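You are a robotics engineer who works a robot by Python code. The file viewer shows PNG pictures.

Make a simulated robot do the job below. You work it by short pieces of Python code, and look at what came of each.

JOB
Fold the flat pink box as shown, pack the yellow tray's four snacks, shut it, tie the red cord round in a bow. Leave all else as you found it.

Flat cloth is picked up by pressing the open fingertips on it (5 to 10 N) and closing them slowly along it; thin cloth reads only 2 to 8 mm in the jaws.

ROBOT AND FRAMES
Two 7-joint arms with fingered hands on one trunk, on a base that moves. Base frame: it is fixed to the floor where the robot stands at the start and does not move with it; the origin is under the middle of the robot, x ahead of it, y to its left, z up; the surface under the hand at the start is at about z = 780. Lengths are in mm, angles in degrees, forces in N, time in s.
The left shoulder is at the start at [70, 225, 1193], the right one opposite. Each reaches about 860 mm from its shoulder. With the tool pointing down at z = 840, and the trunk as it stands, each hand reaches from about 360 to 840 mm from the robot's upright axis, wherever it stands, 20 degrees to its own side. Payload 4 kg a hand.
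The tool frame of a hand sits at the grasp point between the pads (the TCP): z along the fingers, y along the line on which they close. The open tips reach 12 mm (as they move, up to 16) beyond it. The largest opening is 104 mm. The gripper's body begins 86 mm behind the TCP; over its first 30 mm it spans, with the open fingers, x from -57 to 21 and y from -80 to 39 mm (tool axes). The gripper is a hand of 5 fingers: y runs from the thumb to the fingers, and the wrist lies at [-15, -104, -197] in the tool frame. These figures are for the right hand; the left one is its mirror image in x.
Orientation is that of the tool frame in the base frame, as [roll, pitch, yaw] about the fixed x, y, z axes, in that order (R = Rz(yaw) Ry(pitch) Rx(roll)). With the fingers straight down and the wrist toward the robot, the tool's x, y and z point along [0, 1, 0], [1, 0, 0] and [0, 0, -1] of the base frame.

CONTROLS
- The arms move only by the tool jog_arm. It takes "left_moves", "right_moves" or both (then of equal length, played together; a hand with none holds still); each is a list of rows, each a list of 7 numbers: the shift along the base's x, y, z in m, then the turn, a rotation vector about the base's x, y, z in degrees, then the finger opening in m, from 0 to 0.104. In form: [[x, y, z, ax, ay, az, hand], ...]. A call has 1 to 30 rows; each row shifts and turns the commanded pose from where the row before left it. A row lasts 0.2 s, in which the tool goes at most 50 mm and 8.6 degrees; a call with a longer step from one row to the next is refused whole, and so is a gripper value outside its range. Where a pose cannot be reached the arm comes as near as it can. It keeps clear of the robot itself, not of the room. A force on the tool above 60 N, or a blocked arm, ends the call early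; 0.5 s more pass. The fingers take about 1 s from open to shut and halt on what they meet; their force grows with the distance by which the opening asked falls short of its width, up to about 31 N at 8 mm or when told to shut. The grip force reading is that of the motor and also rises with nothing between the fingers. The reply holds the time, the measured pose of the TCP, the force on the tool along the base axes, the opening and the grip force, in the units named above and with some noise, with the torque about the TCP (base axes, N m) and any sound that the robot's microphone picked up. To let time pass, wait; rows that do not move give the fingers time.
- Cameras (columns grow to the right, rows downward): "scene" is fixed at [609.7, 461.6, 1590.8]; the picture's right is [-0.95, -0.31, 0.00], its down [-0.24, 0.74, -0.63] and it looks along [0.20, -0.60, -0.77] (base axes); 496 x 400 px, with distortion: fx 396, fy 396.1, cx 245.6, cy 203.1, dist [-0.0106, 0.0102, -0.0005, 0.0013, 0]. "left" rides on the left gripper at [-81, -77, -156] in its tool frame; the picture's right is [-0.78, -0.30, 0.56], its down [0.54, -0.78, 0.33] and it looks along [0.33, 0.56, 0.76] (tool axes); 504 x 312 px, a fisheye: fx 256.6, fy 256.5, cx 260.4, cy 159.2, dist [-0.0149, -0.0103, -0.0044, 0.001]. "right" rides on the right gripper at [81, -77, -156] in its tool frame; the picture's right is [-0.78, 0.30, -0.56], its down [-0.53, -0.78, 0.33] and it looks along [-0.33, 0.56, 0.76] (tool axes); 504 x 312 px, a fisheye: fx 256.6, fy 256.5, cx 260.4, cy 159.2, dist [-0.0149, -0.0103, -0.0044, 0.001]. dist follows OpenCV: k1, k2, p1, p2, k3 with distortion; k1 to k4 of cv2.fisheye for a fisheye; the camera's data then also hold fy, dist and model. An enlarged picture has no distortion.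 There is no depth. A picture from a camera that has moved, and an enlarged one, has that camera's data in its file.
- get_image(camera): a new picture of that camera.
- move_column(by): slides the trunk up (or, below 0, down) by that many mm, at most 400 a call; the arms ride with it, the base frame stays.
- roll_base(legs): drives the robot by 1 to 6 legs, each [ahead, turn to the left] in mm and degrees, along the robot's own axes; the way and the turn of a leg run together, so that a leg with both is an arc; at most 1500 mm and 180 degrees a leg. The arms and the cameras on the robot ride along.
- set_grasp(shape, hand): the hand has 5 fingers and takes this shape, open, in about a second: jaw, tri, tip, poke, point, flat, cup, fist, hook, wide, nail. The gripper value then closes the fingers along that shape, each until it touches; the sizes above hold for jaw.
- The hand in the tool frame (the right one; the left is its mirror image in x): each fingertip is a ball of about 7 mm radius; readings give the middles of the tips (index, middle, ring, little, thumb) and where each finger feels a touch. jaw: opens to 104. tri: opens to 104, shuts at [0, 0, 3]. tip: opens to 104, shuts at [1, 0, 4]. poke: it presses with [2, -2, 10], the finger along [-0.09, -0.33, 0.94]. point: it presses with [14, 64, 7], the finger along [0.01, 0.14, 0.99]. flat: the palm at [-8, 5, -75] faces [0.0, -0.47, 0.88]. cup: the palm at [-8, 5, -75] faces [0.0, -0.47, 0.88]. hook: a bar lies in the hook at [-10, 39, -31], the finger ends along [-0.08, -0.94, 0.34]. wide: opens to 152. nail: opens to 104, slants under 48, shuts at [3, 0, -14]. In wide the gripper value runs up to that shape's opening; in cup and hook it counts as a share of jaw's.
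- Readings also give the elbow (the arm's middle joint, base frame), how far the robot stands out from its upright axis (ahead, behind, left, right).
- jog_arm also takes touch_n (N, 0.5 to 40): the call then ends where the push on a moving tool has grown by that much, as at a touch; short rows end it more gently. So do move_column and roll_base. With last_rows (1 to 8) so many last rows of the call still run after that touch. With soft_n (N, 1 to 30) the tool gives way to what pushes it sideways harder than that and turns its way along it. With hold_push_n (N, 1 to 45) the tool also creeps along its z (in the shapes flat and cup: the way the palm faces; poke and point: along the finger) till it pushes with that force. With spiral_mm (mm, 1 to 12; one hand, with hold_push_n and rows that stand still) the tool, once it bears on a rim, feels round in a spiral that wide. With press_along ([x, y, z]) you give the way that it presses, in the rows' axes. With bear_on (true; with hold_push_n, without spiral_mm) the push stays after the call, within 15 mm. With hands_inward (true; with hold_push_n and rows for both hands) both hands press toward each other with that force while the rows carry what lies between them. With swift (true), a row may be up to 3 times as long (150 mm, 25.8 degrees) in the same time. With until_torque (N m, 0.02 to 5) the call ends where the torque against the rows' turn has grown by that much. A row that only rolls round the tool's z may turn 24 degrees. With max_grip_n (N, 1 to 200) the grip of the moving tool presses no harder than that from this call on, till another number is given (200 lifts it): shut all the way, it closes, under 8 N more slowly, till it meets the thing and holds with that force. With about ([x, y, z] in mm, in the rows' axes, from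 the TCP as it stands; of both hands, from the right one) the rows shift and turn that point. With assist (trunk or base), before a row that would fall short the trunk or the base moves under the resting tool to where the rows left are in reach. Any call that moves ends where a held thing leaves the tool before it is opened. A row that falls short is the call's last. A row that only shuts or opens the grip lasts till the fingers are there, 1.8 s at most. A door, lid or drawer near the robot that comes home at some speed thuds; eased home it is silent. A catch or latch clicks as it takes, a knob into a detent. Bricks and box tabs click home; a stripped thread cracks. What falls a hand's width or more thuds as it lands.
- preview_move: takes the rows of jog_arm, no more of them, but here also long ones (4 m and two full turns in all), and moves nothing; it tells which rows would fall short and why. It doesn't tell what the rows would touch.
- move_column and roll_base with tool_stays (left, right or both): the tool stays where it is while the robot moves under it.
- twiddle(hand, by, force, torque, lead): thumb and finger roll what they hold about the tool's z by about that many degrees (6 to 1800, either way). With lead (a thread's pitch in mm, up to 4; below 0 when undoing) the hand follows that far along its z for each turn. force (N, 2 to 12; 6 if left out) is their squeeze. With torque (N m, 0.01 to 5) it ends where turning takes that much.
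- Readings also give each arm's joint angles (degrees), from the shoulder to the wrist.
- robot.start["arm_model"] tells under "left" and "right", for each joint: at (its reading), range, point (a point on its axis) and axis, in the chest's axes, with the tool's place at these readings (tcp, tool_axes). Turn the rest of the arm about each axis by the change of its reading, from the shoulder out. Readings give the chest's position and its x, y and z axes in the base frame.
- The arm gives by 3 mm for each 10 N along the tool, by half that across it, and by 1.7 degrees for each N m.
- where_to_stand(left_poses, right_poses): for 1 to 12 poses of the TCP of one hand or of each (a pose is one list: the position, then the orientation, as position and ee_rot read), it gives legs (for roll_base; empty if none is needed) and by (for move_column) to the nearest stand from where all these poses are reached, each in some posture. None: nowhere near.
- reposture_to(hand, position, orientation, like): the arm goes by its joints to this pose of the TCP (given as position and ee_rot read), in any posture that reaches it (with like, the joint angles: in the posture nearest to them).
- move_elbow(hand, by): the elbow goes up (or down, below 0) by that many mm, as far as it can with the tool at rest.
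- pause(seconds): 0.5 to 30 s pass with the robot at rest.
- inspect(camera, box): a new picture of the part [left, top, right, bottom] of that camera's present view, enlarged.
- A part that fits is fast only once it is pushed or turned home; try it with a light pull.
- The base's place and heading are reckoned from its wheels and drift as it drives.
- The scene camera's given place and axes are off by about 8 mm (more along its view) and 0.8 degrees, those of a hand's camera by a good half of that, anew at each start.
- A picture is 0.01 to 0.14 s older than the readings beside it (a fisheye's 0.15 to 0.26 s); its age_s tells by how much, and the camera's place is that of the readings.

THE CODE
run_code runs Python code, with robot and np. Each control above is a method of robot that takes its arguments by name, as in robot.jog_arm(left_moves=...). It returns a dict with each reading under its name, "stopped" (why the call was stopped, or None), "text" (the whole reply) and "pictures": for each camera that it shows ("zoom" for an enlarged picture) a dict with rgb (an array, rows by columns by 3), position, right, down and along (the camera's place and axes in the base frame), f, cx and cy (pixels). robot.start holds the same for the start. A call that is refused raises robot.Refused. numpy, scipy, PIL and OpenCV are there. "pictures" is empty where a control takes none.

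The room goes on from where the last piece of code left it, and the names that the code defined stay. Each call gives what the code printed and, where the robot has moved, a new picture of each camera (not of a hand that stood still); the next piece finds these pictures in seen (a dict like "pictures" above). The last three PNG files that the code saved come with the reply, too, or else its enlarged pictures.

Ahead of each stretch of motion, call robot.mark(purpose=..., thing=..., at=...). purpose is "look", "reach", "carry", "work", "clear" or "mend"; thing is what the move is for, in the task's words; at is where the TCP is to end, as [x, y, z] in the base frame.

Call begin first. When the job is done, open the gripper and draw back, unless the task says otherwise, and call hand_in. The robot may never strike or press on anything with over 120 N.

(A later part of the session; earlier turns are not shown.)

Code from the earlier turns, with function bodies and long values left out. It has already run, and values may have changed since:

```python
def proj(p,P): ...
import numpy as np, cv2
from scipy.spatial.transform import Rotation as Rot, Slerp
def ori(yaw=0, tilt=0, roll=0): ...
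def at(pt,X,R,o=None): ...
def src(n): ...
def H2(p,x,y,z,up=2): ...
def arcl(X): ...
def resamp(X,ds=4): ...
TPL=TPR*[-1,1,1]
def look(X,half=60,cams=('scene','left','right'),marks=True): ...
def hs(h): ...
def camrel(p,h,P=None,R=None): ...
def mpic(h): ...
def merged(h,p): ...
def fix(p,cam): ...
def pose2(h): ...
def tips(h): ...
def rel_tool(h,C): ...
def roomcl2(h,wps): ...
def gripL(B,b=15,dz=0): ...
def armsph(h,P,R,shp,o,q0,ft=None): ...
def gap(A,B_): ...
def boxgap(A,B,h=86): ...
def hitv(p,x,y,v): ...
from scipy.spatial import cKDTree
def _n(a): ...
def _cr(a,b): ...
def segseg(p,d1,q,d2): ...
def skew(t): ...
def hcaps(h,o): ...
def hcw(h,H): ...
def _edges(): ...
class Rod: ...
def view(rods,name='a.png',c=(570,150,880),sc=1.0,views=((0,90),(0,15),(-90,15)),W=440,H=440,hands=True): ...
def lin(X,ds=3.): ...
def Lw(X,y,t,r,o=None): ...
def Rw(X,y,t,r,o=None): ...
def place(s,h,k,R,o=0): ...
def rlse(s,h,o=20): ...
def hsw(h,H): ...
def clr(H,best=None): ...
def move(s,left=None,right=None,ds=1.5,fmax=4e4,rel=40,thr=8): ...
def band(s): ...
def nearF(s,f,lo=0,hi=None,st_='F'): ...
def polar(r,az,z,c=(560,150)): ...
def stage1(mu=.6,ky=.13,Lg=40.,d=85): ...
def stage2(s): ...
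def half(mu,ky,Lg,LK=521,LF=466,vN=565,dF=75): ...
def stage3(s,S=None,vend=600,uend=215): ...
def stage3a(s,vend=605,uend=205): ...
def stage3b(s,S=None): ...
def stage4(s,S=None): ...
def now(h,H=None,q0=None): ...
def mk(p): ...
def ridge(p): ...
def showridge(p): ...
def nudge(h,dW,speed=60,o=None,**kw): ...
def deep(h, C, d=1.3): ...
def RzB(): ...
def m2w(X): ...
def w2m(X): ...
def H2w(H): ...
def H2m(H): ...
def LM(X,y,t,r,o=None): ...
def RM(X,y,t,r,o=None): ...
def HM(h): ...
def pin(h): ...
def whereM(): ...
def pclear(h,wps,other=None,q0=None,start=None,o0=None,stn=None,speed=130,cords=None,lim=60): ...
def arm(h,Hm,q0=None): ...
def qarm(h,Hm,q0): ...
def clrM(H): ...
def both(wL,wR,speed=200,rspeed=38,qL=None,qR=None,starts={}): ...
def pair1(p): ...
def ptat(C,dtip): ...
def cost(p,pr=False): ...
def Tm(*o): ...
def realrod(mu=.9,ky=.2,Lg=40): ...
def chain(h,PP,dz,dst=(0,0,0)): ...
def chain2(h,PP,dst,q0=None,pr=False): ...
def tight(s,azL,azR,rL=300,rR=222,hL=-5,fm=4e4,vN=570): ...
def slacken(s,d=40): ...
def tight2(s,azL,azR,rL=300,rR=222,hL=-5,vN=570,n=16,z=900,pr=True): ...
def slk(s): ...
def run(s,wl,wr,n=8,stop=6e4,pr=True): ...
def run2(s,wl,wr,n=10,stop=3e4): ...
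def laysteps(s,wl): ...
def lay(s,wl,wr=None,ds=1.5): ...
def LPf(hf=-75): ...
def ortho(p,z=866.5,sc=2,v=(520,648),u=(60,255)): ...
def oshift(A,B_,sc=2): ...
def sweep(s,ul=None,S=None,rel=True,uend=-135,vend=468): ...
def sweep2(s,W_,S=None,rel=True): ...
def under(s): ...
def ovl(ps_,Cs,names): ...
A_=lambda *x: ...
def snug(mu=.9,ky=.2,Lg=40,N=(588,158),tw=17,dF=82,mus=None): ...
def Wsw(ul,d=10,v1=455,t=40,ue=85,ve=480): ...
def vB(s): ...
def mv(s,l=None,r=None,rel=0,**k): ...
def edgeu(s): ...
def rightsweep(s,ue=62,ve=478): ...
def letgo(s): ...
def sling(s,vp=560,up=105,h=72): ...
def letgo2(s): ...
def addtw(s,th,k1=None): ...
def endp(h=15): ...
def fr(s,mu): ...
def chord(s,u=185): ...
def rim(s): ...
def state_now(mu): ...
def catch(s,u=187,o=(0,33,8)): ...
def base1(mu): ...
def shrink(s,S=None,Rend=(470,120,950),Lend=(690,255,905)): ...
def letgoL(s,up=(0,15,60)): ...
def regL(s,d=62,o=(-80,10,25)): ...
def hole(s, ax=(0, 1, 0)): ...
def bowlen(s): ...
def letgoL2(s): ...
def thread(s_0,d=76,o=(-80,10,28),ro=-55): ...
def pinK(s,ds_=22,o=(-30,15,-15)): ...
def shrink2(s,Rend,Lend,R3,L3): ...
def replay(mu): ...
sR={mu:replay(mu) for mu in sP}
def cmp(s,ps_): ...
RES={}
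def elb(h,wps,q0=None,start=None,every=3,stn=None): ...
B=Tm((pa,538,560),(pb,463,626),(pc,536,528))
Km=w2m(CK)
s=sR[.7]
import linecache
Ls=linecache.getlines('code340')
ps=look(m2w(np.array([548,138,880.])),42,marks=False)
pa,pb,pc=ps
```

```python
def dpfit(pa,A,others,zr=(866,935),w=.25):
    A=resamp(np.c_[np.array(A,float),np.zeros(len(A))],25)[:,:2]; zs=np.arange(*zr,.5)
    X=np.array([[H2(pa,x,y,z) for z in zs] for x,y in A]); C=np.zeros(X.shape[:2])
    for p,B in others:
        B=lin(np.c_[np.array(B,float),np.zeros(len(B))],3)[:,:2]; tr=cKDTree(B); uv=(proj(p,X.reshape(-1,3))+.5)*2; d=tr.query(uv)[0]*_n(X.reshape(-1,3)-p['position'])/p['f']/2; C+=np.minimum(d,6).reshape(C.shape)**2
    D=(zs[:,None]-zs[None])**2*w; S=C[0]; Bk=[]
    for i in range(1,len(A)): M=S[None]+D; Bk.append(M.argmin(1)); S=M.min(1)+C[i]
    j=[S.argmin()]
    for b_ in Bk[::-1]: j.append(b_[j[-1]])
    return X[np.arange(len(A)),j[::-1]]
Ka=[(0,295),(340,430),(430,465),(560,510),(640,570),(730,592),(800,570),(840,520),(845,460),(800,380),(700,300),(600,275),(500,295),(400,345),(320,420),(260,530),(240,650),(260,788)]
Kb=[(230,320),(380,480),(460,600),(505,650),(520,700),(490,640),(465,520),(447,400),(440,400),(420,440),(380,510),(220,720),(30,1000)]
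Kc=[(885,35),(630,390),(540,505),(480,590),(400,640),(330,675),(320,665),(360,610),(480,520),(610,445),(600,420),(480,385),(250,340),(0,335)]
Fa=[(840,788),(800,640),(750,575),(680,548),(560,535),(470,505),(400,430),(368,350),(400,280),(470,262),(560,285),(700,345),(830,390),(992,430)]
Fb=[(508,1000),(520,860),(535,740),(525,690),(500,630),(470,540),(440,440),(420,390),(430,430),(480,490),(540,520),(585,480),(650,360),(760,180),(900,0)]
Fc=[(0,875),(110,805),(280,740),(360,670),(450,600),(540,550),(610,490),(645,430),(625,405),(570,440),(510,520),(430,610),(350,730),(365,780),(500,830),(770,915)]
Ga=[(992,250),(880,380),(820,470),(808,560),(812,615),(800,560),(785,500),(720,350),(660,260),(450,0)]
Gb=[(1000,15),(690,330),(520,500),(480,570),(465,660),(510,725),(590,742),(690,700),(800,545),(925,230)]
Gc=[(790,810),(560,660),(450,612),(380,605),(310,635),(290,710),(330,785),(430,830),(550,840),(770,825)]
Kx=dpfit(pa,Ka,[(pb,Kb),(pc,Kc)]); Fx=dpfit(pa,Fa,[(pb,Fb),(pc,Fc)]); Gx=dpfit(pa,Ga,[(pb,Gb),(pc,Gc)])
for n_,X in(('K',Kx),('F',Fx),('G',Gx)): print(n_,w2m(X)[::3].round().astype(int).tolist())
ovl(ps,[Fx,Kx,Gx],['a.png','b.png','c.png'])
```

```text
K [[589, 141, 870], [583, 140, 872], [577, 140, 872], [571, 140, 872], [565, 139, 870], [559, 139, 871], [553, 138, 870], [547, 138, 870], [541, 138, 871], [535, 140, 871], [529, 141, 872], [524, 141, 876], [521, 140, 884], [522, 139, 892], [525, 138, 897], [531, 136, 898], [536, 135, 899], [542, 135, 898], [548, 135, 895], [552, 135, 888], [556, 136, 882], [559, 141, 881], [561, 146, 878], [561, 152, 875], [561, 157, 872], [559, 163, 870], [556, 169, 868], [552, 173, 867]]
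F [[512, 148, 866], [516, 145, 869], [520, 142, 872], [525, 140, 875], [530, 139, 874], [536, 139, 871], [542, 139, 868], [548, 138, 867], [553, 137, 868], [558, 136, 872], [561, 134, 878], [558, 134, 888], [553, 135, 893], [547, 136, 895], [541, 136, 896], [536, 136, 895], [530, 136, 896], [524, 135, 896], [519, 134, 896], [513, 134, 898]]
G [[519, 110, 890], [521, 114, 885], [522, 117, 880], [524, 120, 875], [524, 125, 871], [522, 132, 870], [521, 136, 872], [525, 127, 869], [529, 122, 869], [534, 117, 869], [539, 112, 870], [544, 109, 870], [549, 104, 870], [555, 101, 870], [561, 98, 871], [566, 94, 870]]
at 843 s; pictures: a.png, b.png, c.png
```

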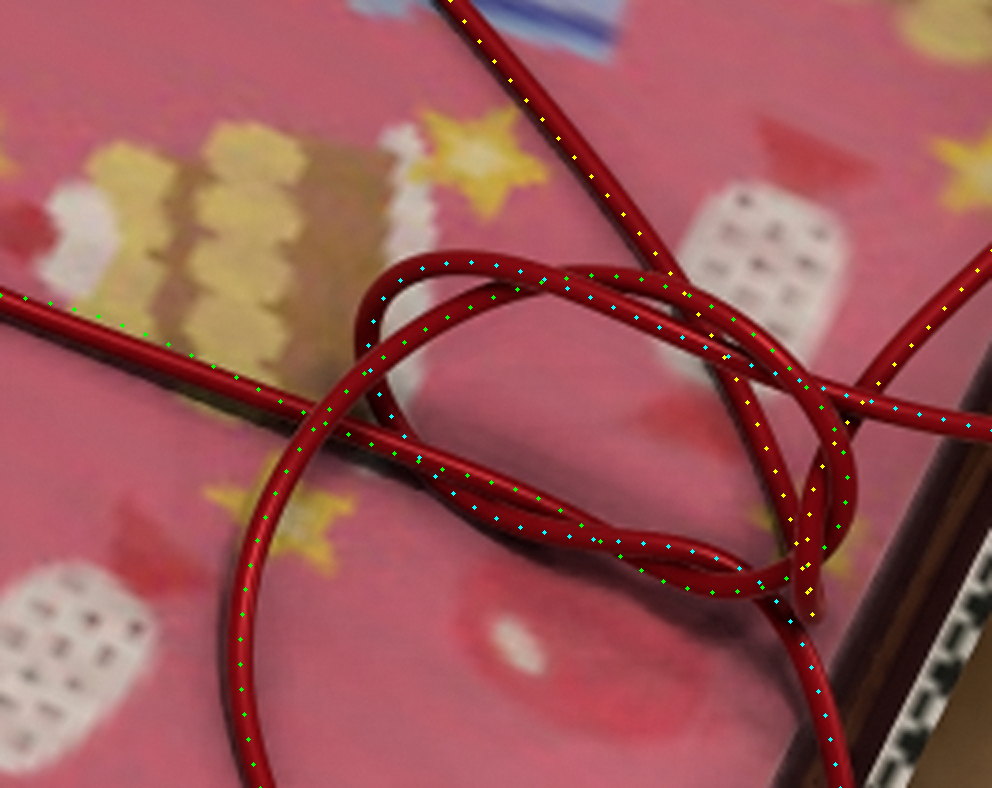

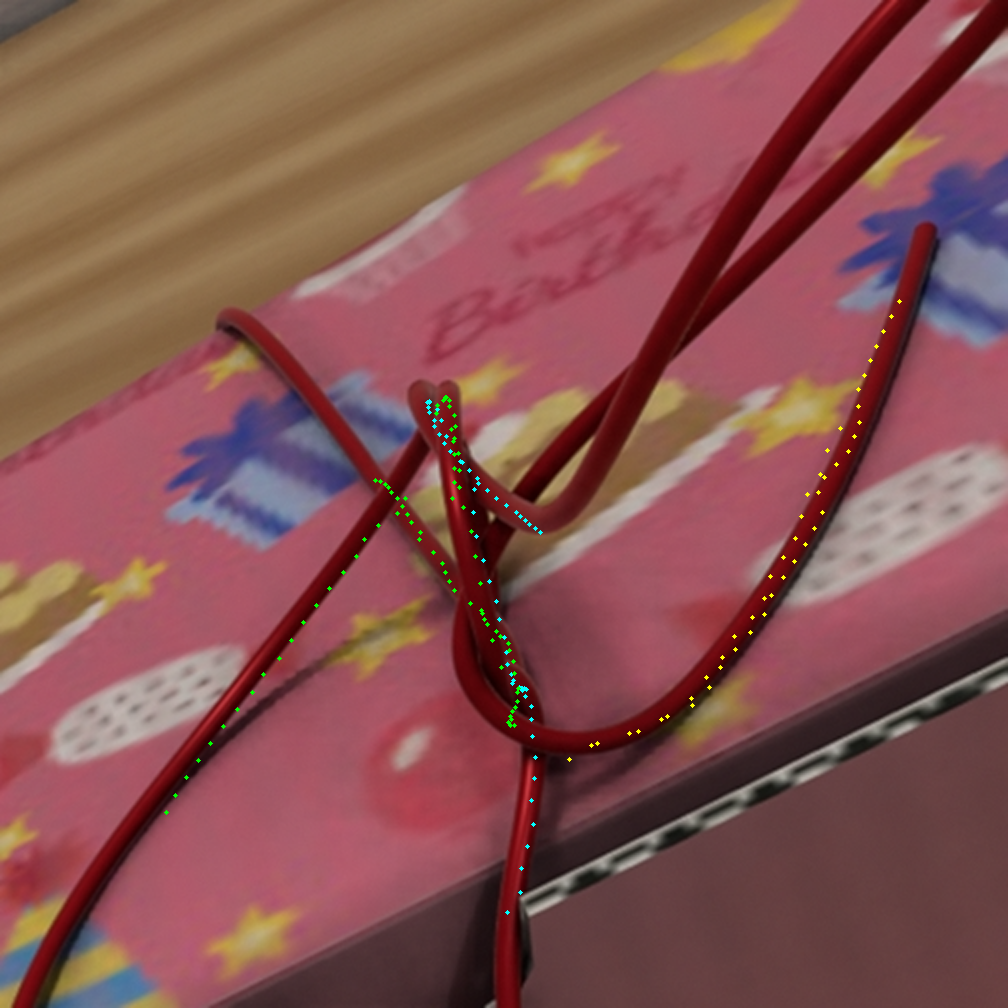

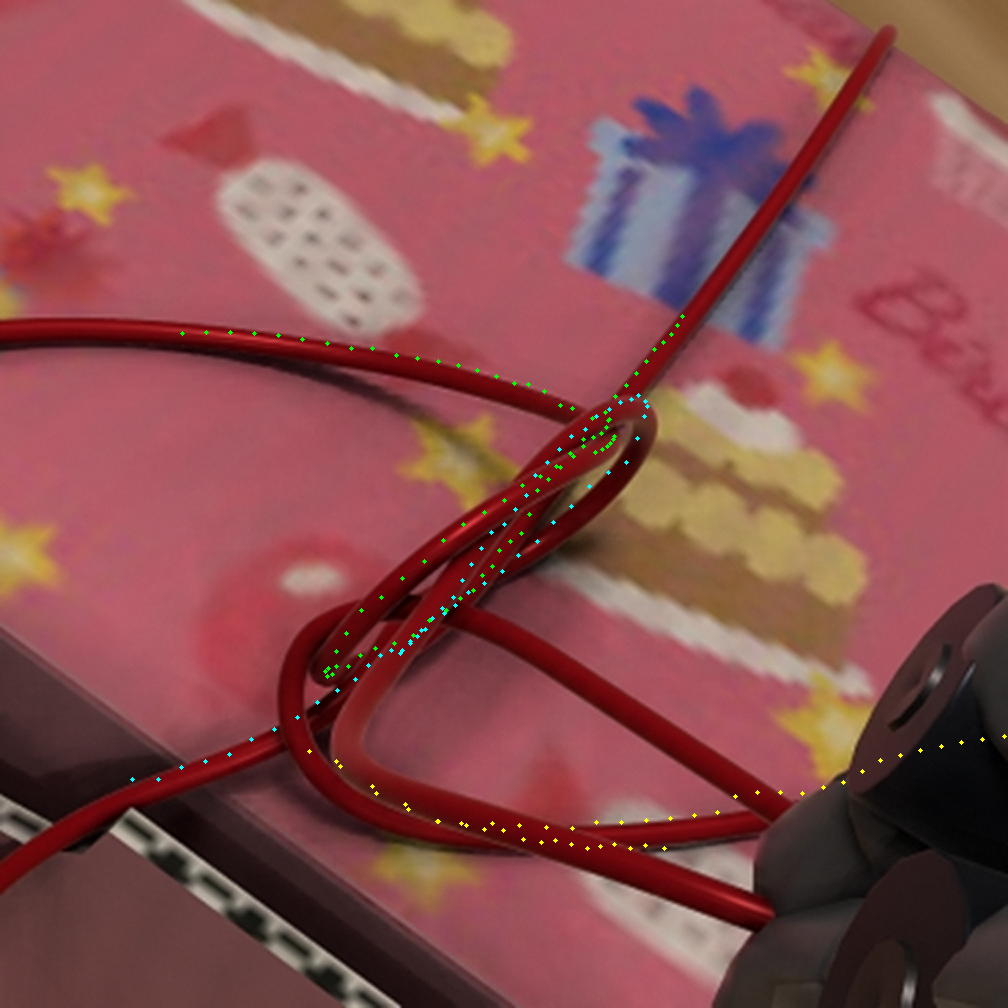

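```python
def setgeo(s,x):
    e=s.x[1:]-s.x[:-1]; t=e/_n(e)[:,None]; e=x[1:]-x[:-1]; t2=e/_n(e)[:,None]; m=s.m
    m=m-((m*t2).sum(1)/(1+(t*t2).sum(1)))[:,None]*(t+t2); m-=t2*(m*t2).sum(1)[:,None]; s.m=m/_n(m)[:,None]; s.x=x.copy()
def curv(s):
    e=s.x[1:]-s.x[:-1]; t=e/_n(e)[:,None]; Q=np.stack([s.m,_cr(t,s.m),t],2); return Rot.from_matrix(Q[:-1].transpose(0,2,1)@Q[1:]).as_rotvec()
KT=np.r_[Km,w2m(Kx[::-1][:22])]   # from the tip back to the ring
FT=np.r_[[[581,96,868.5]],[[566,104,868.5],[549,112,868.5],[537,119,868.5],[527,128,869]]]
FT=np.array([[581,96,868],w2m(H2(pa,450,0,868.2)),w2m(H2(pa,660,260,868.2)),w2m(H2(pa,720,350,868.2)),w2m(H2(pa,785,500,869))]); print(FT.round())
def morph(s,it=70):
    s=s.cp(); s.H.pop('left',None); nk=30; nf=11; ik=s.n-1-np.arange(nk); jf=np.arange(nf)
    TK=np.array([ptat(KT,d) for d in np.r_[0,np.cumsum(s.l[::-1][:nk-1])]]); TF=np.array([ptat(FT,d) for d in np.r_[0,np.cumsum(s.l[:nf-1])]])
    TK[:,2]=np.where(TK[:,0]>509,np.maximum(TK[:,2],868),TK[:,2])
    for i in range(it):
        x=s.x.copy()
        for ii,T in((ik,TK),(jf,TF)): d=T-x[ii]; x[ii]+=d*np.minimum(1,1.5/(_n(d)+1e-9))[:,None]
        setgeo(s,x); w=curv(s); j=s.n-3-np.arange(2,12); s.w0[j,:2]=w[j,:2]; s.c=60; s.step()
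    x=s.x.copy(); x[ik[:16]]=TK[:16]; setgeo(s,x); w=curv(s); s.w0[j,:2]=w[j,:2]; print(np.degrees(_n(w[j,:2])).round())
    s.c=5; s.relax(100); print('dev K',_n(s.x[ik]-TK).round()[::3],'F',_n(s.x[jf]-TF).round()[::3]); return s
B={mu:morph(letgoL(RES[mu,'laid'])) for mu in sR}
for mu in B: print(hole(B[mu]),bowlen(B[mu]))
view([B[.5],B[.7],B[.9]],'a.png',c=(520,160,850),sc=1.6)
```

```text
[[581.  96. 868.]
 [568.  90. 868.]
 [543. 107. 868.]
 [536. 114. 868.]
 [526. 126. 869.]]
Traceback (most recent call last):
  File "code522", line 19, in <module>
    B={mu:morph(letgoL(RES[mu,'laid'])) for mu in sR}
          ~~~~~^^^^^^^^^^^^^^^^^^^^^^^^
  File "code522", line 12, in morph
    TK[:,2]=np.where(TK[:,0]>509,np.maximum(TK[:,2],868),TK[:,2])
                                            ~~^^^^^
IndexError: index 2 is out of bounds for axis 1 with size 2
at 843 s; pictures: none, as the robot has not moved
```

```python
Ft=w2m(H2(pb,926,230,868)); print(Ft.round())
FT=np.r_[[Ft],FT[1:]]
def pts(C,ds):
    L=arcl(C); return np.stack([np.interp(ds,L,C[:,k]) for k in range(3)],1)
def morph(s,it=70):
    s=s.cp(); s.H.pop('left',None); nk=30; nf=11; ik=s.n-1-np.arange(nk); jf=np.arange(nf)
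    TK=pts(KT,np.r_[0,np.cumsum(s.l[::-1][:nk-1])]); TF=pts(FT,np.r_[0,np.cumsum(s.l[:nf-1])])
    TK[:,2]=np.where(TK[:,0]>509,np.maximum(TK[:,2],868),TK[:,2])
    for i in range(it):
        x=s.x.copy()
        for ii,T in((ik,TK),(jf,TF)): d=T-x[ii]; x[ii]+=d*np.minimum(1,1.5/(_n(d)+1e-9))[:,None]
        setgeo(s,x); w=curv(s); j=s.n-3-np.arange(2,12); s.w0[j,:2]=w[j,:2]; s.c=60; s.step()
    x=s.x.copy(); x[ik[:16]]=TK[:16]; setgeo(s,x); w=curv(s); s.w0[j,:2]=w[j,:2]; print(np.degrees(_n(w[j,:2])).round())
    s.c=5; s.relax(100); print('dev K',_n(s.x[ik]-TK).round()[::3],'F',_n(s.x[jf]-TF).round()[::3]); return s
B={mu:morph(letgoL(RES[mu,'laid'])) for mu in sR}
for mu in B: print(hole(B[mu]),bowlen(B[mu]))
view([B[.5],B[.7],B[.9]],'a.png',c=(520,160,850),sc=1.6)
```

```text
[583.  85. 868.]
[ 3.  7. 16. 13.  5.  3.  4. 12. 12.  8.]
dev K [1. 5. 8. 8. 7. 5. 2. 1. 1. 1.] F [5. 2. 2. 1.]
[ 3.  7. 16. 13.  5.  3.  4. 12. 12.  8.]
dev K [1. 5. 7. 8. 7. 5. 2. 0. 0. 2.] F [2. 1. 1. 1.]
[ 3.  7. 16. 13.  5.  3.  4. 12. 12.  8.]
dev K [1. 5. 8. 8. 8. 5. 2. 1. 2. 3.] F [4. 4. 6. 9.]
[ 12.7 547.  882.  137.5] F loop [166] tail 85 | K loop [] tail 209
[ 11.4 544.  885.  138. ] F loop [167] tail 92 | K loop [] tail 207
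[ 10.4 539.  883.  135.8] F loop [160] tail 98 | K loop [] tail 206
at 843 s; pictures: a.png
```

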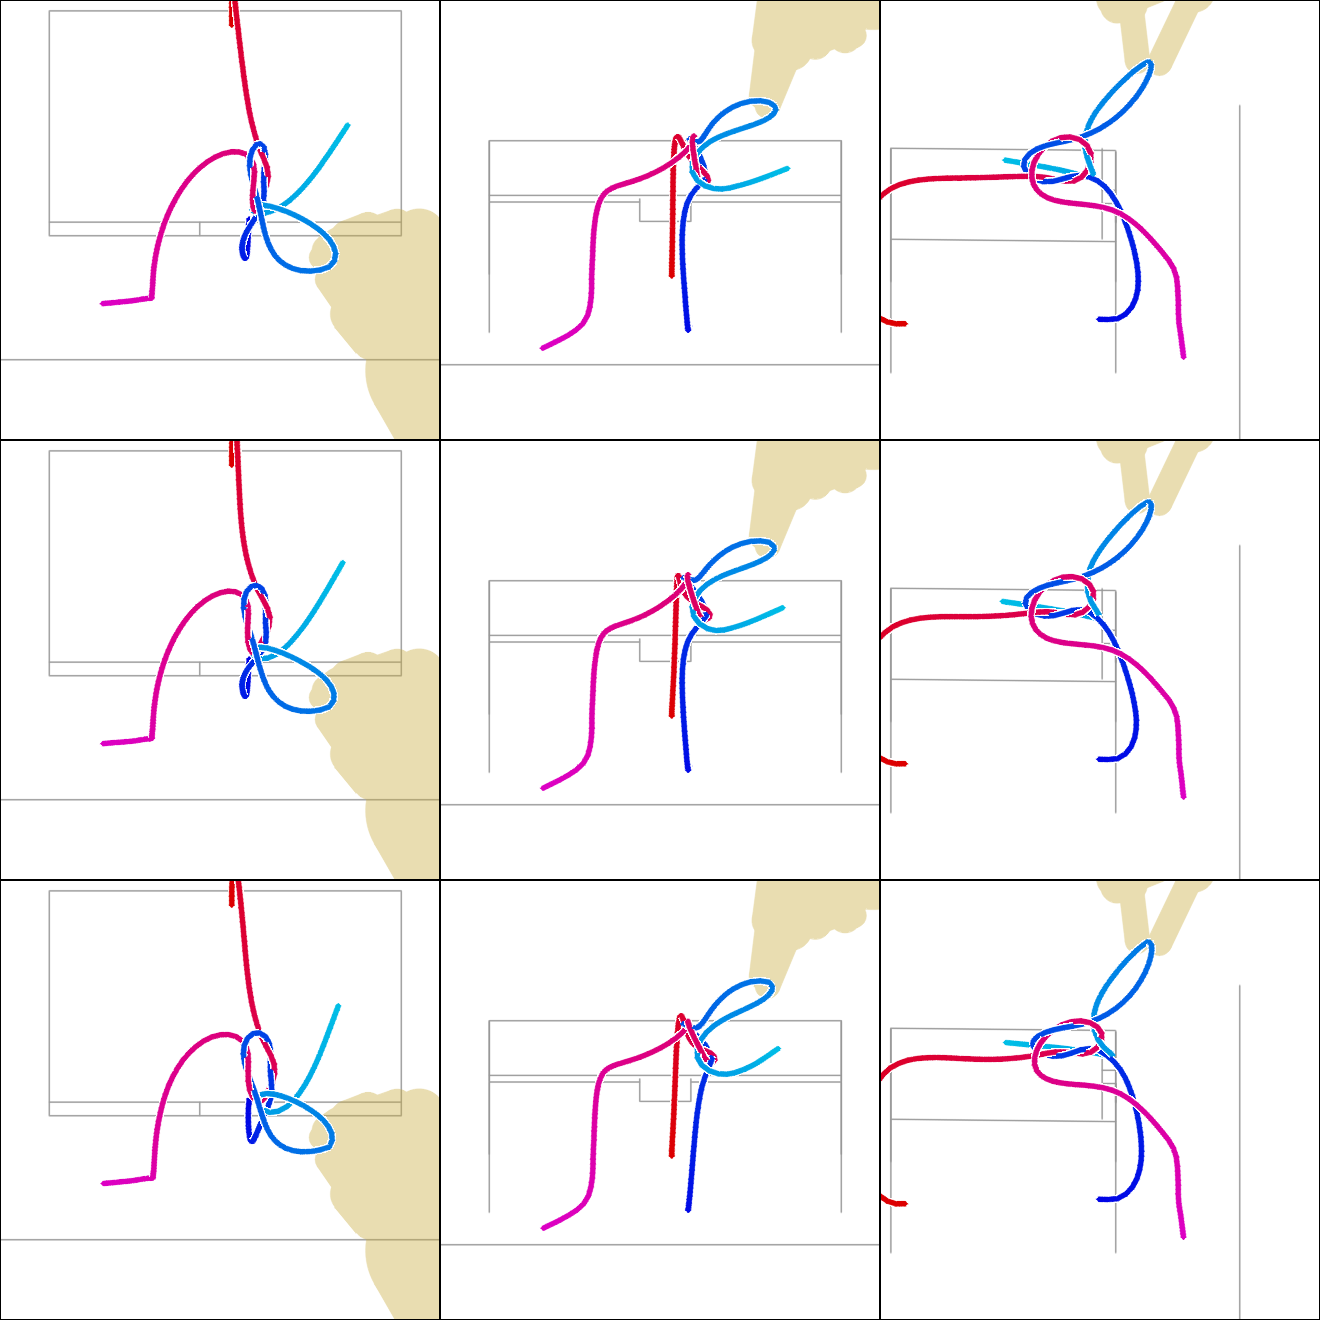

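```python
def needle_of(s,k):
    # rest rotations and lengths from the pinched segment k to the tip, and the segment's frame in the tool
    kk,a,b,m=s.pin['left']; t=(b-a)/_n(b-a); return dict(Q=np.stack([m,np.cross(t,m),t],1),w0=s.w0[k:].copy(),l=s.l[k:].copy())
def cant(N,R,EI=40**3,it=40):
    Q0=R@N['Q']; n=len(N['l']); el=np.zeros((n-1,3))
    for _ in range(it):
        Rs=Rot.from_rotvec(N['w0']+el).as_matrix(); Q=[Q0]
        for r_ in Rs: Q.append(Q[-1]@r_)
        Q=np.array(Q); x=np.r_[[-Q0[:,2]*N['l'][0]/2],-Q0[:,2]*N['l'][0]/2+np.cumsum(Q[:,:,2]*N['l'][:,None],0)]
        mid=(x[1:]+x[:-1])/2*N['l'][:,None]; cm=np.cumsum(mid[::-1],0)[::-1]; cl=np.cumsum(N['l'][::-1])[::-1]
        Mo=np.cross(cm[1:]-cl[1:,None]*x[1:-1],[0,0,-1.]); e2=np.einsum('kij,ki->kj',(Q[:-1]+Q[1:])/2,Mo)*6/EI
        d=np.abs(e2-el).max(); el=.5*el+.5*e2
        if d<1e-3: break
    return x
def azel(t): return np.degrees([np.arctan2(t[0],-t[1]),np.arctan2(t[2],np.hypot(t[0],t[1]))]).round()
ND={}
for d in (70,82):
  for o in [(-80,10,25),(-80,25,25),(-80,40,25),(-70,40,25),(-80,40,10),(-80,55,20)]:
    c=regL(B[.7],d,o); k=c.pin['left'][0]; ND[d,o]=needle_of(c,k)
    for th in [(0,10,-50),(20,0,-45),(25,-10,-45)]:
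        x=cant(ND[d,o],ori(*th)); print('   ',d,o,th,'root',azel(x[1]-x[0]),'mid',azel(x[-7]-x[-9]),'tip',azel(x[-1]-x[-4]),'tip at',x[-1].round(),'top %.0f'%x[:,2].max())
```

```text
moved [-0.2  0.3  0.2]
left grab at [476. 203. 834.] tip dir in tool [-0.81 -0.24  0.53]
    70 (-80, 10, 25) (0, 10, -50) root [ 6. 17.] mid [ 13. -40.] tip [-40. -45.] tip at [ -7. -49. -37.] top 1
    70 (-80, 10, 25) (20, 0, -45) root [20. 12.] mid [ 24. -44.] tip [-29. -44.] tip at [  2. -48. -40.] top 1
    70 (-80, 10, 25) (25, -10, -45) root [19. 12.] mid [ 19. -45.] tip [-30. -40.] tip at [ -0. -50. -38.] top 1
moved [-0.2  0.3  0.2]
left grab at [476. 203. 834.] tip dir in tool [-0.81 -0.37  0.45]
    70 (-80, 25, 25) (0, 10, -50) root [ 5. 21.] mid [  5. -38.] tip [-42. -36.] tip at [-13. -52. -32.] top 1
    70 (-80, 25, 25) (20, 0, -45) root [20. 16.] mid [ 16. -42.] tip [-29. -35.] tip at [ -2. -53. -34.] top 1
    70 (-80, 25, 25) (25, -10, -45) root [20. 16.] mid [ 12. -41.] tip [-30. -31.] tip at [ -4. -54. -32.] top 1
moved [-0.2  0.3  0.2]
left grab at [476. 203. 834.] tip dir in tool [-0.81 -0.48  0.34]
    70 (-80, 40, 25) (0, 10, -50) root [ 4. 28.] mid [ -5. -32.] tip [-45. -25.] tip at [-21. -54. -24.] top 2
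    70 (-80, 40, 25) (20, 0, -45) root [20. 22.] mid [  7. -35.] tip [-30. -24.] tip at [ -7. -58. -26.] top 1
    70 (-80, 40, 25) (25, -10, -45) root [21. 23.] mid [  4. -34.] tip [-30. -19.] tip at [ -8. -59. -23.] top 1
moved [-0.2  0.3  0.2]
left grab at [476. 203. 834.] tip dir in tool [-0.78 -0.55  0.3 ]
    70 (-70, 40, 25) (0, 10, -50) root [ 4. 29.] mid [ -1. -31.] tip [-44. -29.] tip at [-18. -55. -25.] top 2
    70 (-70, 40, 25) (20, 0, -45) root [20. 24.] mid [ 11. -35.] tip [-29. -27.] tip at [ -5. -57. -26.] top 2
    70 (-70, 40, 25) (25, -10, -45) root [21. 24.] mid [  8. -34.] tip [-29. -23.] tip at [ -6. -58. -24.] top 2
moved [-0.2  0.3  0.2]
left grab at [476. 203. 834.] tip dir in tool [-0.64 -0.6   0.49]
    70 (-80, 40, 10) (0, 10, -50) root [ 6. 13.] mid [ -0. -44.] tip [-44. -34.] tip at [-16. -50. -35.] top 1
    70 (-80, 40, 10) (20, 0, -45) root [20.  8.] mid [ 10. -47.] tip [-31. -33.] tip at [ -5. -52. -37.] top 0
    70 (-80, 40, 10) (25, -10, -45) root [19.  8.] mid [  5. -46.] tip [-31. -29.] tip at [ -8. -53. -35.] top 0
moved [-0.2  0.3  0.2]
left grab at [476. 203. 834.] tip dir in tool [-0.76 -0.6   0.24]
    70 (-80, 55, 20) (0, 10, -50) root [ 4. 32.] mid [-15. -25.] tip [-49. -13.] tip at [-28. -55. -14.] top 3
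    70 (-80, 55, 20) (20, 0, -45) root [20. 27.] mid [ -2. -28.] tip [-31. -11.] tip at [-13. -61. -15.] top 2
    70 (-80, 55, 20) (25, -10, -45) root [22. 27.] mid [ -3. -25.] tip [-29.  -6.] tip at [-13. -62. -11.] top 2
moved [-0.1  0.1  0.1]
left grab at [483. 202. 843.] tip dir in tool [-0.89 -0.24  0.4 ]
    82 (-80, 10, 25) (0, 10, -50) root [ 5. 26.] mid [ 15. -54.] tip [-49. -53.] tip at [ -7. -51. -46.] top 3
    82 (-80, 10, 25) (20, 0, -45) root [20. 21.] mid [ 27. -58.] tip [-37. -51.] tip at [  4. -50. -48.] top 2
    82 (-80, 10, 25) (25, -10, -45) root [21. 21.] mid [ 22. -58.] tip [-37. -48.] tip at [  2. -51. -47.] top 2
moved [-0.1  0.1  0.1]
left grab at [483. 202. 843.] tip dir in tool [-0.89 -0.33  0.32]
    82 (-80, 25, 25) (0, 10, -50) root [ 4. 30.] mid [  4. -53.] tip [-51. -46.] tip at [-13. -53. -42.] top 3
    82 (-80, 25, 25) (20, 0, -45) root [20. 25.] mid [ 16. -56.] tip [-37. -44.] tip at [ -1. -54. -44.] top 3
    82 (-80, 25, 25) (25, -10, -45) root [21. 25.] mid [ 12. -55.] tip [-36. -41.] tip at [ -3. -56. -42.] top 3
moved [-0.1  0.1  0.1]
left grab at [483. 202. 843.] tip dir in tool [-0.89 -0.4   0.23]
    82 (-80, 40, 25) (0, 10, -50) root [ 3. 36.] mid [ -8. -49.] tip [-53. -37.] tip at [-22. -55. -35.] top 5
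    82 (-80, 40, 25) (20, 0, -45) root [20. 31.] mid [  4. -51.] tip [-37. -35.] tip at [ -7. -59. -37.] top 4
    82 (-80, 40, 25) (25, -10, -45) root [22. 31.] mid [  1. -50.] tip [-36. -32.] tip at [ -8. -61. -35.] top 4
moved [-0.1  0.1  0.1]
left grab at [483. 202. 843.] tip dir in tool [-0.85 -0.49  0.17]
    82 (-70, 40, 25) (0, 10, -50) root [ 2. 39.] mid [ -4. -47.] tip [-53. -39.] tip at [-20. -56. -35.] top 5
    82 (-70, 40, 25) (20, 0, -45) root [20. 34.] mid [  8. -50.] tip [-37. -37.] tip at [ -5. -59. -37.] top 4
    82 (-70, 40, 25) (25, -10, -45) root [23. 34.] mid [  5. -49.] tip [-35. -33.] tip at [ -5. -61. -34.] top 4
moved [-0.1  0.1  0.1]
left grab at [483. 202. 843.] tip dir in tool [-0.75 -0.54  0.39]
    82 (-80, 40, 10) (0, 10, -50) root [ 5. 23.] mid [ -4. -57.] tip [-53. -42.] tip at [-17. -52. -44.] top 2
    82 (-80, 40, 10) (20, 0, -45) root [20. 17.] mid [  6. -59.] tip [-38. -40.] tip at [ -6. -54. -46.] top 2
    82 (-80, 40, 10) (25, -10, -45) root [20. 18.] mid [  1. -58.] tip [-37. -37.] tip at [ -7. -56. -44.] top 2
moved [-0.1  0.1  0.1]
left grab at [483. 202. 843.] tip dir in tool [-0.85 -0.51  0.16]
    82 (-80, 55, 20) (0, 10, -50) root [ 2. 40.] mid [-20. -45.] tip [-57. -29.] tip at [-30. -56. -29.] top 6
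    82 (-80, 55, 20) (20, 0, -45) root [20. 34.] mid [ -6. -46.] tip [-38. -26.] tip at [-14. -63. -30.] top 5
    82 (-80, 55, 20) (25, -10, -45) root [23. 35.] mid [ -8. -44.] tip [-36. -22.] tip at [-13. -65. -27.] top 5
at 843 s; pictures: none, as the robot has not moved
```

```python
def trypin(d,o,ths=((20,0,-55),),pre=35,show=True):
    X=pts(Km,[d])[0]; t=X-pts(Km,[d+4])[0]; t/=_n(t); R=ori(*o); X1=X-R[:,2]*pre
    wl=[LM(X1,*o,12),LM(X,*o,12)]
    print(d,o,'dir',(t@R).round(2),pclear('left',wl,other=now('right'),lim=70),clrM({'left':at(TPL,X,R,12)})['lbox'])
for o in [(-80,10,45),(-80,25,45),(-80,35,50),(-65,25,45),(-65,35,45),(-50,35,45),(-65,10,50),(-50,20,50),(-60,45,40)]: trypin(80,o)
```

```text
80 (-80, 10, 45) dir [-0.97 -0.23 -0.04] ({'door': (19, 'upper'), 'table': (60, 'thumb'), 'box': (24, 'thumb'), 'joint': (52, 'q4/4')}, array([ 37.,  46., -81., 117.,  -3., -30.,   2.]), array([ 126.,  512., 1054.])) (24.1, 'thumb')
80 (-80, 25, 45) dir [-0.97 -0.21 -0.1 ] ({'door': (5, 'upper'), 'table': (58, 'thumb'), 'box': (22, 'thumb'), 'joint': (52, 'q4/4')}, array([ 37.,  51., -81., 110., -25.,  -4.,  24.]), array([ 111.,  526., 1067.])) (21.6, 'thumb')
80 (-80, 35, 50) dir [-0.97 -0.14 -0.21] ({'door': (42, 'upper'), 'table': (57, 'thumb'), 'box': (20, 'thumb'), 'joint': (53, 'q4/4')}, array([  9.,  41., -44., 103., -62.,  25.,  42.]), array([ 42., 468., 992.])) (19.6, 'thumb')
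80 (-65, 25, 45) dir [-0.91 -0.39 -0.12] ({'door': (26, 'upper'), 'table': (58, 'thumb'), 'box': (23, 'index'), 'joint': (53, 'q4/4')}, array([ 26.,  46., -73., 115., -27., -23.,  23.]), array([  90.,  503., 1030.])) (23.1, 'index')
80 (-65, 35, 45) dir [-0.91 -0.36 -0.19] ({'door': (28, 'upper'), 'table': (56, 'thumb'), 'box': (23, 'thumb'), 'joint': (53, 'q4/4')}, array([ 17.,  46., -62., 110., -51.,  -4.,  42.]), array([  59.,  494., 1016.])) (23.2, 'thumb')
80 (-50, 35, 45) dir [-0.82 -0.53 -0.2 ] ({'door': (52, 'upper'), 'table': (56, 'thumb'), 'box': (21, 'index'), 'joint': (54, 'q4/4')}, array([ 15.,  42., -66., 114., -49., -26.,  39.]), array([  61.,  477., 1000.])) (21.4, 'index')
80 (-65, 10, 50) dir [-0.91 -0.39 -0.09] ({'door': (64, 'upper'), 'table': (60, 'thumb'), 'box': (20, 'index'), 'joint': (54, 'q4/4'), 'other': (65, 'middle/thumb')}, array([ 26.,  39., -74., 119., -22., -48.,   9.]), array([ 109.,  472., 1004.])) (20.5, 'index')
80 (-50, 20, 50) dir [-0.83 -0.54 -0.12] ({'table': (59, 'thumb'), 'box': (19, 'index'), 'joint': (55, 'q4/4'), 'other': (64, 'middle/thumb')}, array([ 20.,  36., -72., 117., -35., -51.,  20.]), array([ 92., 453., 985.])) (18.8, 'index')
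80 (-60, 45, 40) dir [-0.88 -0.43 -0.21] ({'door': (59, 'upper'), 'table': (54, 'thumb'), 'box': (23, 'thumb'), 'joint': (53, 'q4/4')}, array([ -4.,  30., -29., 105., -71.,  23.,  52.]), array([ -3., 405., 954.])) (23.0, 'thumb')
at 843 s; pictures: none, as the robot has not moved
```

```python
def npt(x,sg):
    r=x[::-1]
    if sg<0: t=r[0]-r[2]; t/=_n(t); return r[0]-t*sg,t
    a,b=pts(r,[max(sg-4,0),sg+4]); return pts(r,[sg])[0],(a-b)/_n(a-b)
def cross_(s,u0):
    K=lin(s.x[::-1][:20],1.); i=np.where((K[:-1,1]<=u0)&(K[1:,1]>u0))[0]
    return (int(i[0]),K[i[0]].round()) if len(i) else None
def thr2(s0,d,o,o0,o1,aim=(0,0,0),S=None,vb=True,end=13,sg1=15):
    s=regL(s0,d,o); k=s.pin['left'][0]; N=needle_of(s,k); X=(s.x[k]+s.x[k+1])/2; h=hole(s); Hc=np.array([h[1],h[3],h[2]]); Ln=N['l'].sum()-3
    x=cant(N,ori(*o0)); Xp=Hc-npt(x,-22)[0]
    mo=tuple((np.array(o)+o0)/2)
    s=mv(s,l=[(X+[-2,18,35],*(np.array(o)*.8+np.array(o0)*.2)),((505,245,905),*mo),(Xp,*o0)],rel=40)
    if S is not None: S.append(s)
    h=hole(s); Hc=np.array([h[1],h[3],h[2]])+aim; dl=Xp+x[-1]-s.x[-1]
    if vb: print(' pre',Xp.round(),'hole',h,'tip',s.x[-1].round(),azel(s.x[-1]-s.x[-4]),'mid',azel(s.x[-7]-s.x[-9]),'dl',dl.round())
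    for sg in list(np.arange(-8,Ln-end-5,12))+[Ln-end]:
        f=np.clip((sg-sg1)/(Ln-end-sg1),0,1); oo=np.array(o0)*(1-f)+np.array(o1)*f; x=cant(N,ori(*oo)); p,t=npt(x,sg); Xp=Hc-p+dl*max(0,1-max(sg,0)/40)
        s=mv(s,l=[(Xp,*oo)],rel=8)
        if vb: c_=clrM({h_:s.H[h_] for h_ in s.H}); print('  sg %.0f'%sg,Xp.round(),oo.round(),azel(t),'cross',cross_(s,Hc[1]),'tip',s.x[-1].round(),c_['lbox'],c_['hh'])
        if S is not None: S.append(s)
    s.relax(20); return s
S=[]; c=thr2(B[.7],80,(-65,30,48),(28,0,-58),(5,8,-25),S=S)
e=letgoL2(c); print(bowlen(c),bowlen(e),cross_(e,138))
view([S[0],S[3],c,e],'a.png',c=(545,160,880),sc=2.2,H=330,views=((0,90),(0,5),(-90,15)))
```

```text
moved [-0.1  0.1  0.1]
left grab at [483. 202. 843.] tip dir in tool [-0.94 -0.33 -0.07]
 pre [546. 218. 914.] hole [ 10.7 545.  884.  145.4] tip [554. 158. 892.] [-24. -39.] mid [ 23. -35.] dl [-0. -2.  4.]
  sg -8 [540. 212. 911.] [ 28.   0. -58.] [-23. -34.] cross None tip [548. 152. 888.] (25.1, 'little') (126.7, 'cam/cam')
  sg 4 [536. 203. 904.] [ 28.   0. -58.] [-23. -34.] cross (3, array([545., 145., 883.])) tip [544. 143. 881.] (17.1, 'little') (118.2, 'cam/cam')
  sg 16 [532. 195. 896.] [ 28.   0. -57.] [-22. -33.] cross (16, array([546., 145., 884.])) tip [542. 133. 874.] (10.4, 'little') (109.9, 'cam/cam')
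  sg 28 [532. 186. 893.] [ 22.   2. -50.] [-12. -37.] cross (28, array([547., 145., 885.])) tip [539. 125. 868.] (16.3, 'little') (92.0, 'cam/cam')
  sg 40 [535. 179. 888.] [ 17.   4. -42.] [ 15. -44.] cross (40, array([547., 145., 888.])) tip [537. 113. 868.] (14.7, 'thumb') (76.9, 'cam/cam')
  sg 52 [540. 171. 884.] [ 12.   6. -35.] [ 16. -36.] cross (48, array([553., 145., 889.])) tip [537. 113. 868.] (10.0, 'thumb') (64.2, 'cam/cam')
  sg 67 [544. 158. 881.] [  5.   8. -25.] [ 4. -5.] cross (65, array([549., 145., 887.])) tip [537. 113. 868.] (6.8, 'thumb') (44.3, 'cam/thumb')
F loop [164] tail 51 | K loop [201] tail 1 F loop [163] tail 90 | K loop [175] tail 22 (27, array([540., 138., 875.]))
at 843 s; pictures: a.png
```

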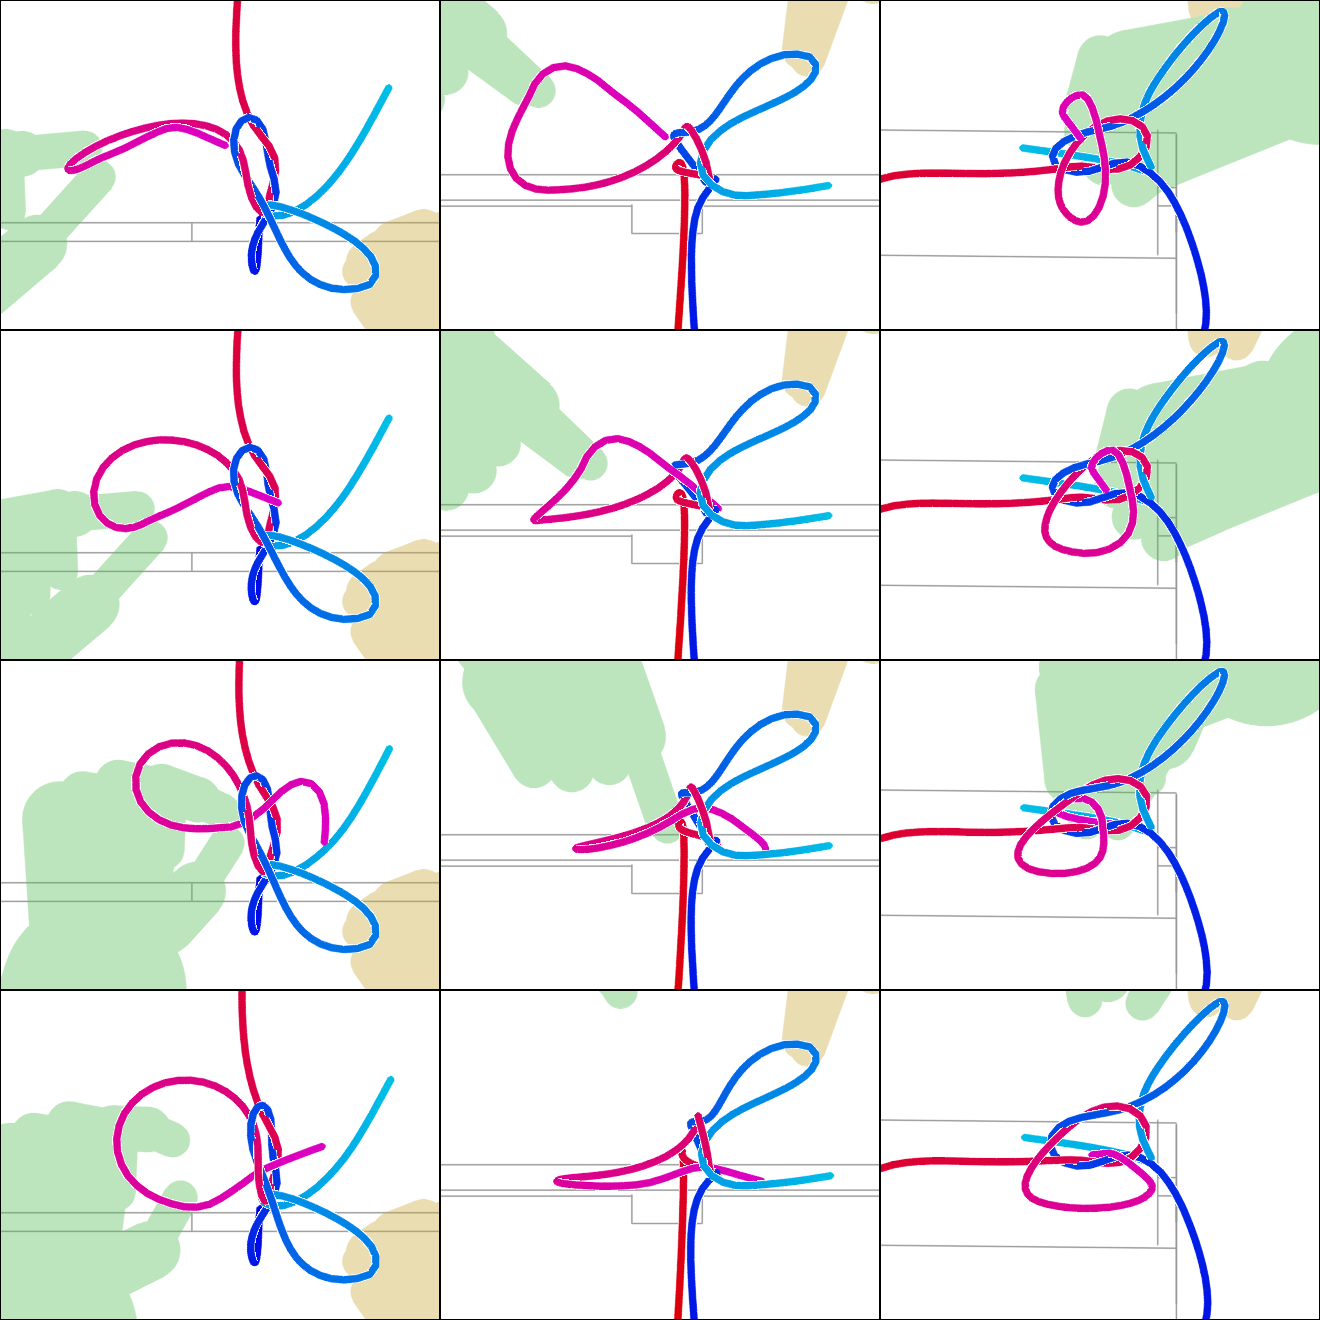

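```python
OUT={}
for d,o in [(56,(-65,30,45)),(62,(-65,30,45)),(68,(-65,30,50))]:
    S=[]; c=thr2(B[.7],d,o,(28,0,-55),(20,0,-50),S=S,end=14)
    e=letgoL2(c); print(bowlen(c),bowlen(e),cross_(e,138)); OUT[d]=(S,c,e)
view([OUT[56][1],OUT[62][1],OUT[68][1]],'a.png',c=(545,160,880),sc=2.2,H=330,views=((0,90),(0,5),(-90,15)))
```

```text
moved [-0.3  0.3  0.2]
left grab at [472. 203. 823.] tip dir in tool [-0.79 -0.35  0.5 ]
 pre [552. 212. 894.] hole [ 11.3 547.  883.  141.7] tip [554. 160. 886.] [-18. -18.] mid [22. -1.] dl [-0. -1.  3.]
  sg -8 [548. 201. 892.] [ 28.   0. -55.] [-18. -14.] cross None tip [549. 149. 885.] (9.0, 'little') (114.9, 'thumb/index')
  sg 4 [544. 190. 889.] [ 28.   0. -55.] [-18. -14.] cross (4, array([547., 142., 883.])) tip [546. 138. 882.] (5.8, 'little') (103.9, 'thumb/index')
   close {'lbox': (2.4, 'little')}
  sg 16 [541. 179. 885.] [ 28.   0. -55.] [-17. -13.] cross (16, array([547., 142., 883.])) tip [542. 127. 878.] (2.4, 'little') (93.4, 'thumb/index')
   close {'lbox': (2.5, 'little')}
  sg 28 [540. 168. 883.] [ 24.   0. -53.] [-8. -9.] cross (28, array([547., 142., 883.])) tip [538. 117. 874.] (2.9, 'little') (83.8, 'thumb/index')
  sg 43 [543. 155. 881.] [ 20.   0. -50.] [15. -3.] cross (42, array([547., 141., 883.])) tip [537. 104. 870.] (4.0, 'little') (71.7, 'thumb/index')
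F loop [164] tail 91 | K loop [] tail 202 F loop [163] tail 45 | K loop [166] tail 3 (36, array([539., 137., 875.]))
moved [-0.2  0.3  0.2]
left grab at [473. 203. 828.] tip dir in tool [-0.87 -0.38  0.31]
 pre [547. 216. 898.] hole [ 11.  544.  884.  142.3] tip [553. 160. 887.] [-16. -22.] mid [ 24. -10.] dl [-0. -1.  4.]
  sg -8 [540. 205. 897.] [ 28.   0. -55.] [-16. -17.] cross None tip [546. 150. 887.] (14.2, 'little') (116.5, 'cam/cam')
  sg 4 [537. 195. 893.] [ 28.   0. -55.] [-16. -18.] cross (4, array([544., 142., 884.])) tip [543. 139. 883.] (10.2, 'little') (106.4, 'cam/cam')
  sg 16 [534. 184. 889.] [ 28.   0. -55.] [-15. -16.] cross (16, array([544., 142., 884.])) tip [540. 128. 878.] (5.8, 'little') (97.2, 'cam/cam')
  sg 28 [533. 173. 886.] [ 25.   0. -53.] [ -5. -13.] cross (28, array([544., 142., 884.])) tip [536. 117. 873.] (4.8, 'little') (88.4, 'thumb/index')
  sg 40 [536. 163. 883.] [ 22.   0. -51.] [ 18. -12.] cross (39, array([544., 141., 883.])) tip [536. 107. 869.] (3.6, 'little') (78.6, 'thumb/index')
  sg 49 [539. 155. 882.] [ 20.   0. -50.] [20. -4.] cross (48, array([544., 142., 884.])) tip [537.  99. 868.] (4.1, 'little') (71.5, 'thumb/index')
F loop [165] tail 46 | K loop [193] tail 7 F loop [164] tail 45 | K loop [160] tail 8 (42, array([539., 137., 875.]))
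moved [-0.2  0.3  0.2]
left grab at [476. 203. 834.] tip dir in tool [-0.94 -0.34  0.05]
 pre [546. 219. 899.] hole [ 10.8 545.  884.  143.6] tip [553. 160. 887.] [-18. -25.] mid [ 23. -16.] dl [-0. -1.  4.]
  sg -8 [540. 210. 898.] [ 28.   0. -55.] [-17. -19.] cross None tip [547. 151. 887.] (15.8, 'little') (120.4, 'cam/cam')
  sg 4 [537. 199. 894.] [ 28.   0. -55.] [-17. -19.] cross (4, array([545., 144., 884.])) tip [544. 140. 882.] (10.7, 'little') (110.5, 'cam/cam')
  sg 16 [534. 189. 889.] [ 28.   0. -55.] [-17. -19.] cross (16, array([545., 144., 884.])) tip [540. 130. 877.] (5.7, 'little') (101.4, 'cam/cam')
  sg 28 [533. 179. 885.] [ 25.   0. -53.] [ -6. -16.] cross (28, array([545., 144., 883.])) tip [537. 119. 872.] (3.6, 'little') (93.7, 'thumb/index')
   close {'lbox': (1.1, 'little')}
  sg 40 [535. 168. 881.] [ 23.   0. -52.] [ 17. -16.] cross (38, array([549., 143., 885.])) tip [537. 112. 869.] (1.1, 'little') (84.2, 'thumb/index')
   close {'lbox': (1.2, 'little')}
  sg 54 [541. 155. 879.] [ 20.   0. -50.] [21. -0.] cross (52, array([548., 144., 886.])) tip [536. 111. 869.] (1.4, 'little') (72.4, 'thumb/index')
   close {'lbox': (1.4, 'little')}
F loop [164] tail 51 | K loop [202] tail 1 F loop [163] tail 90 | K loop [173] tail 25 (31, array([538., 138., 875.]))
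at 843 s; pictures: a.png
```

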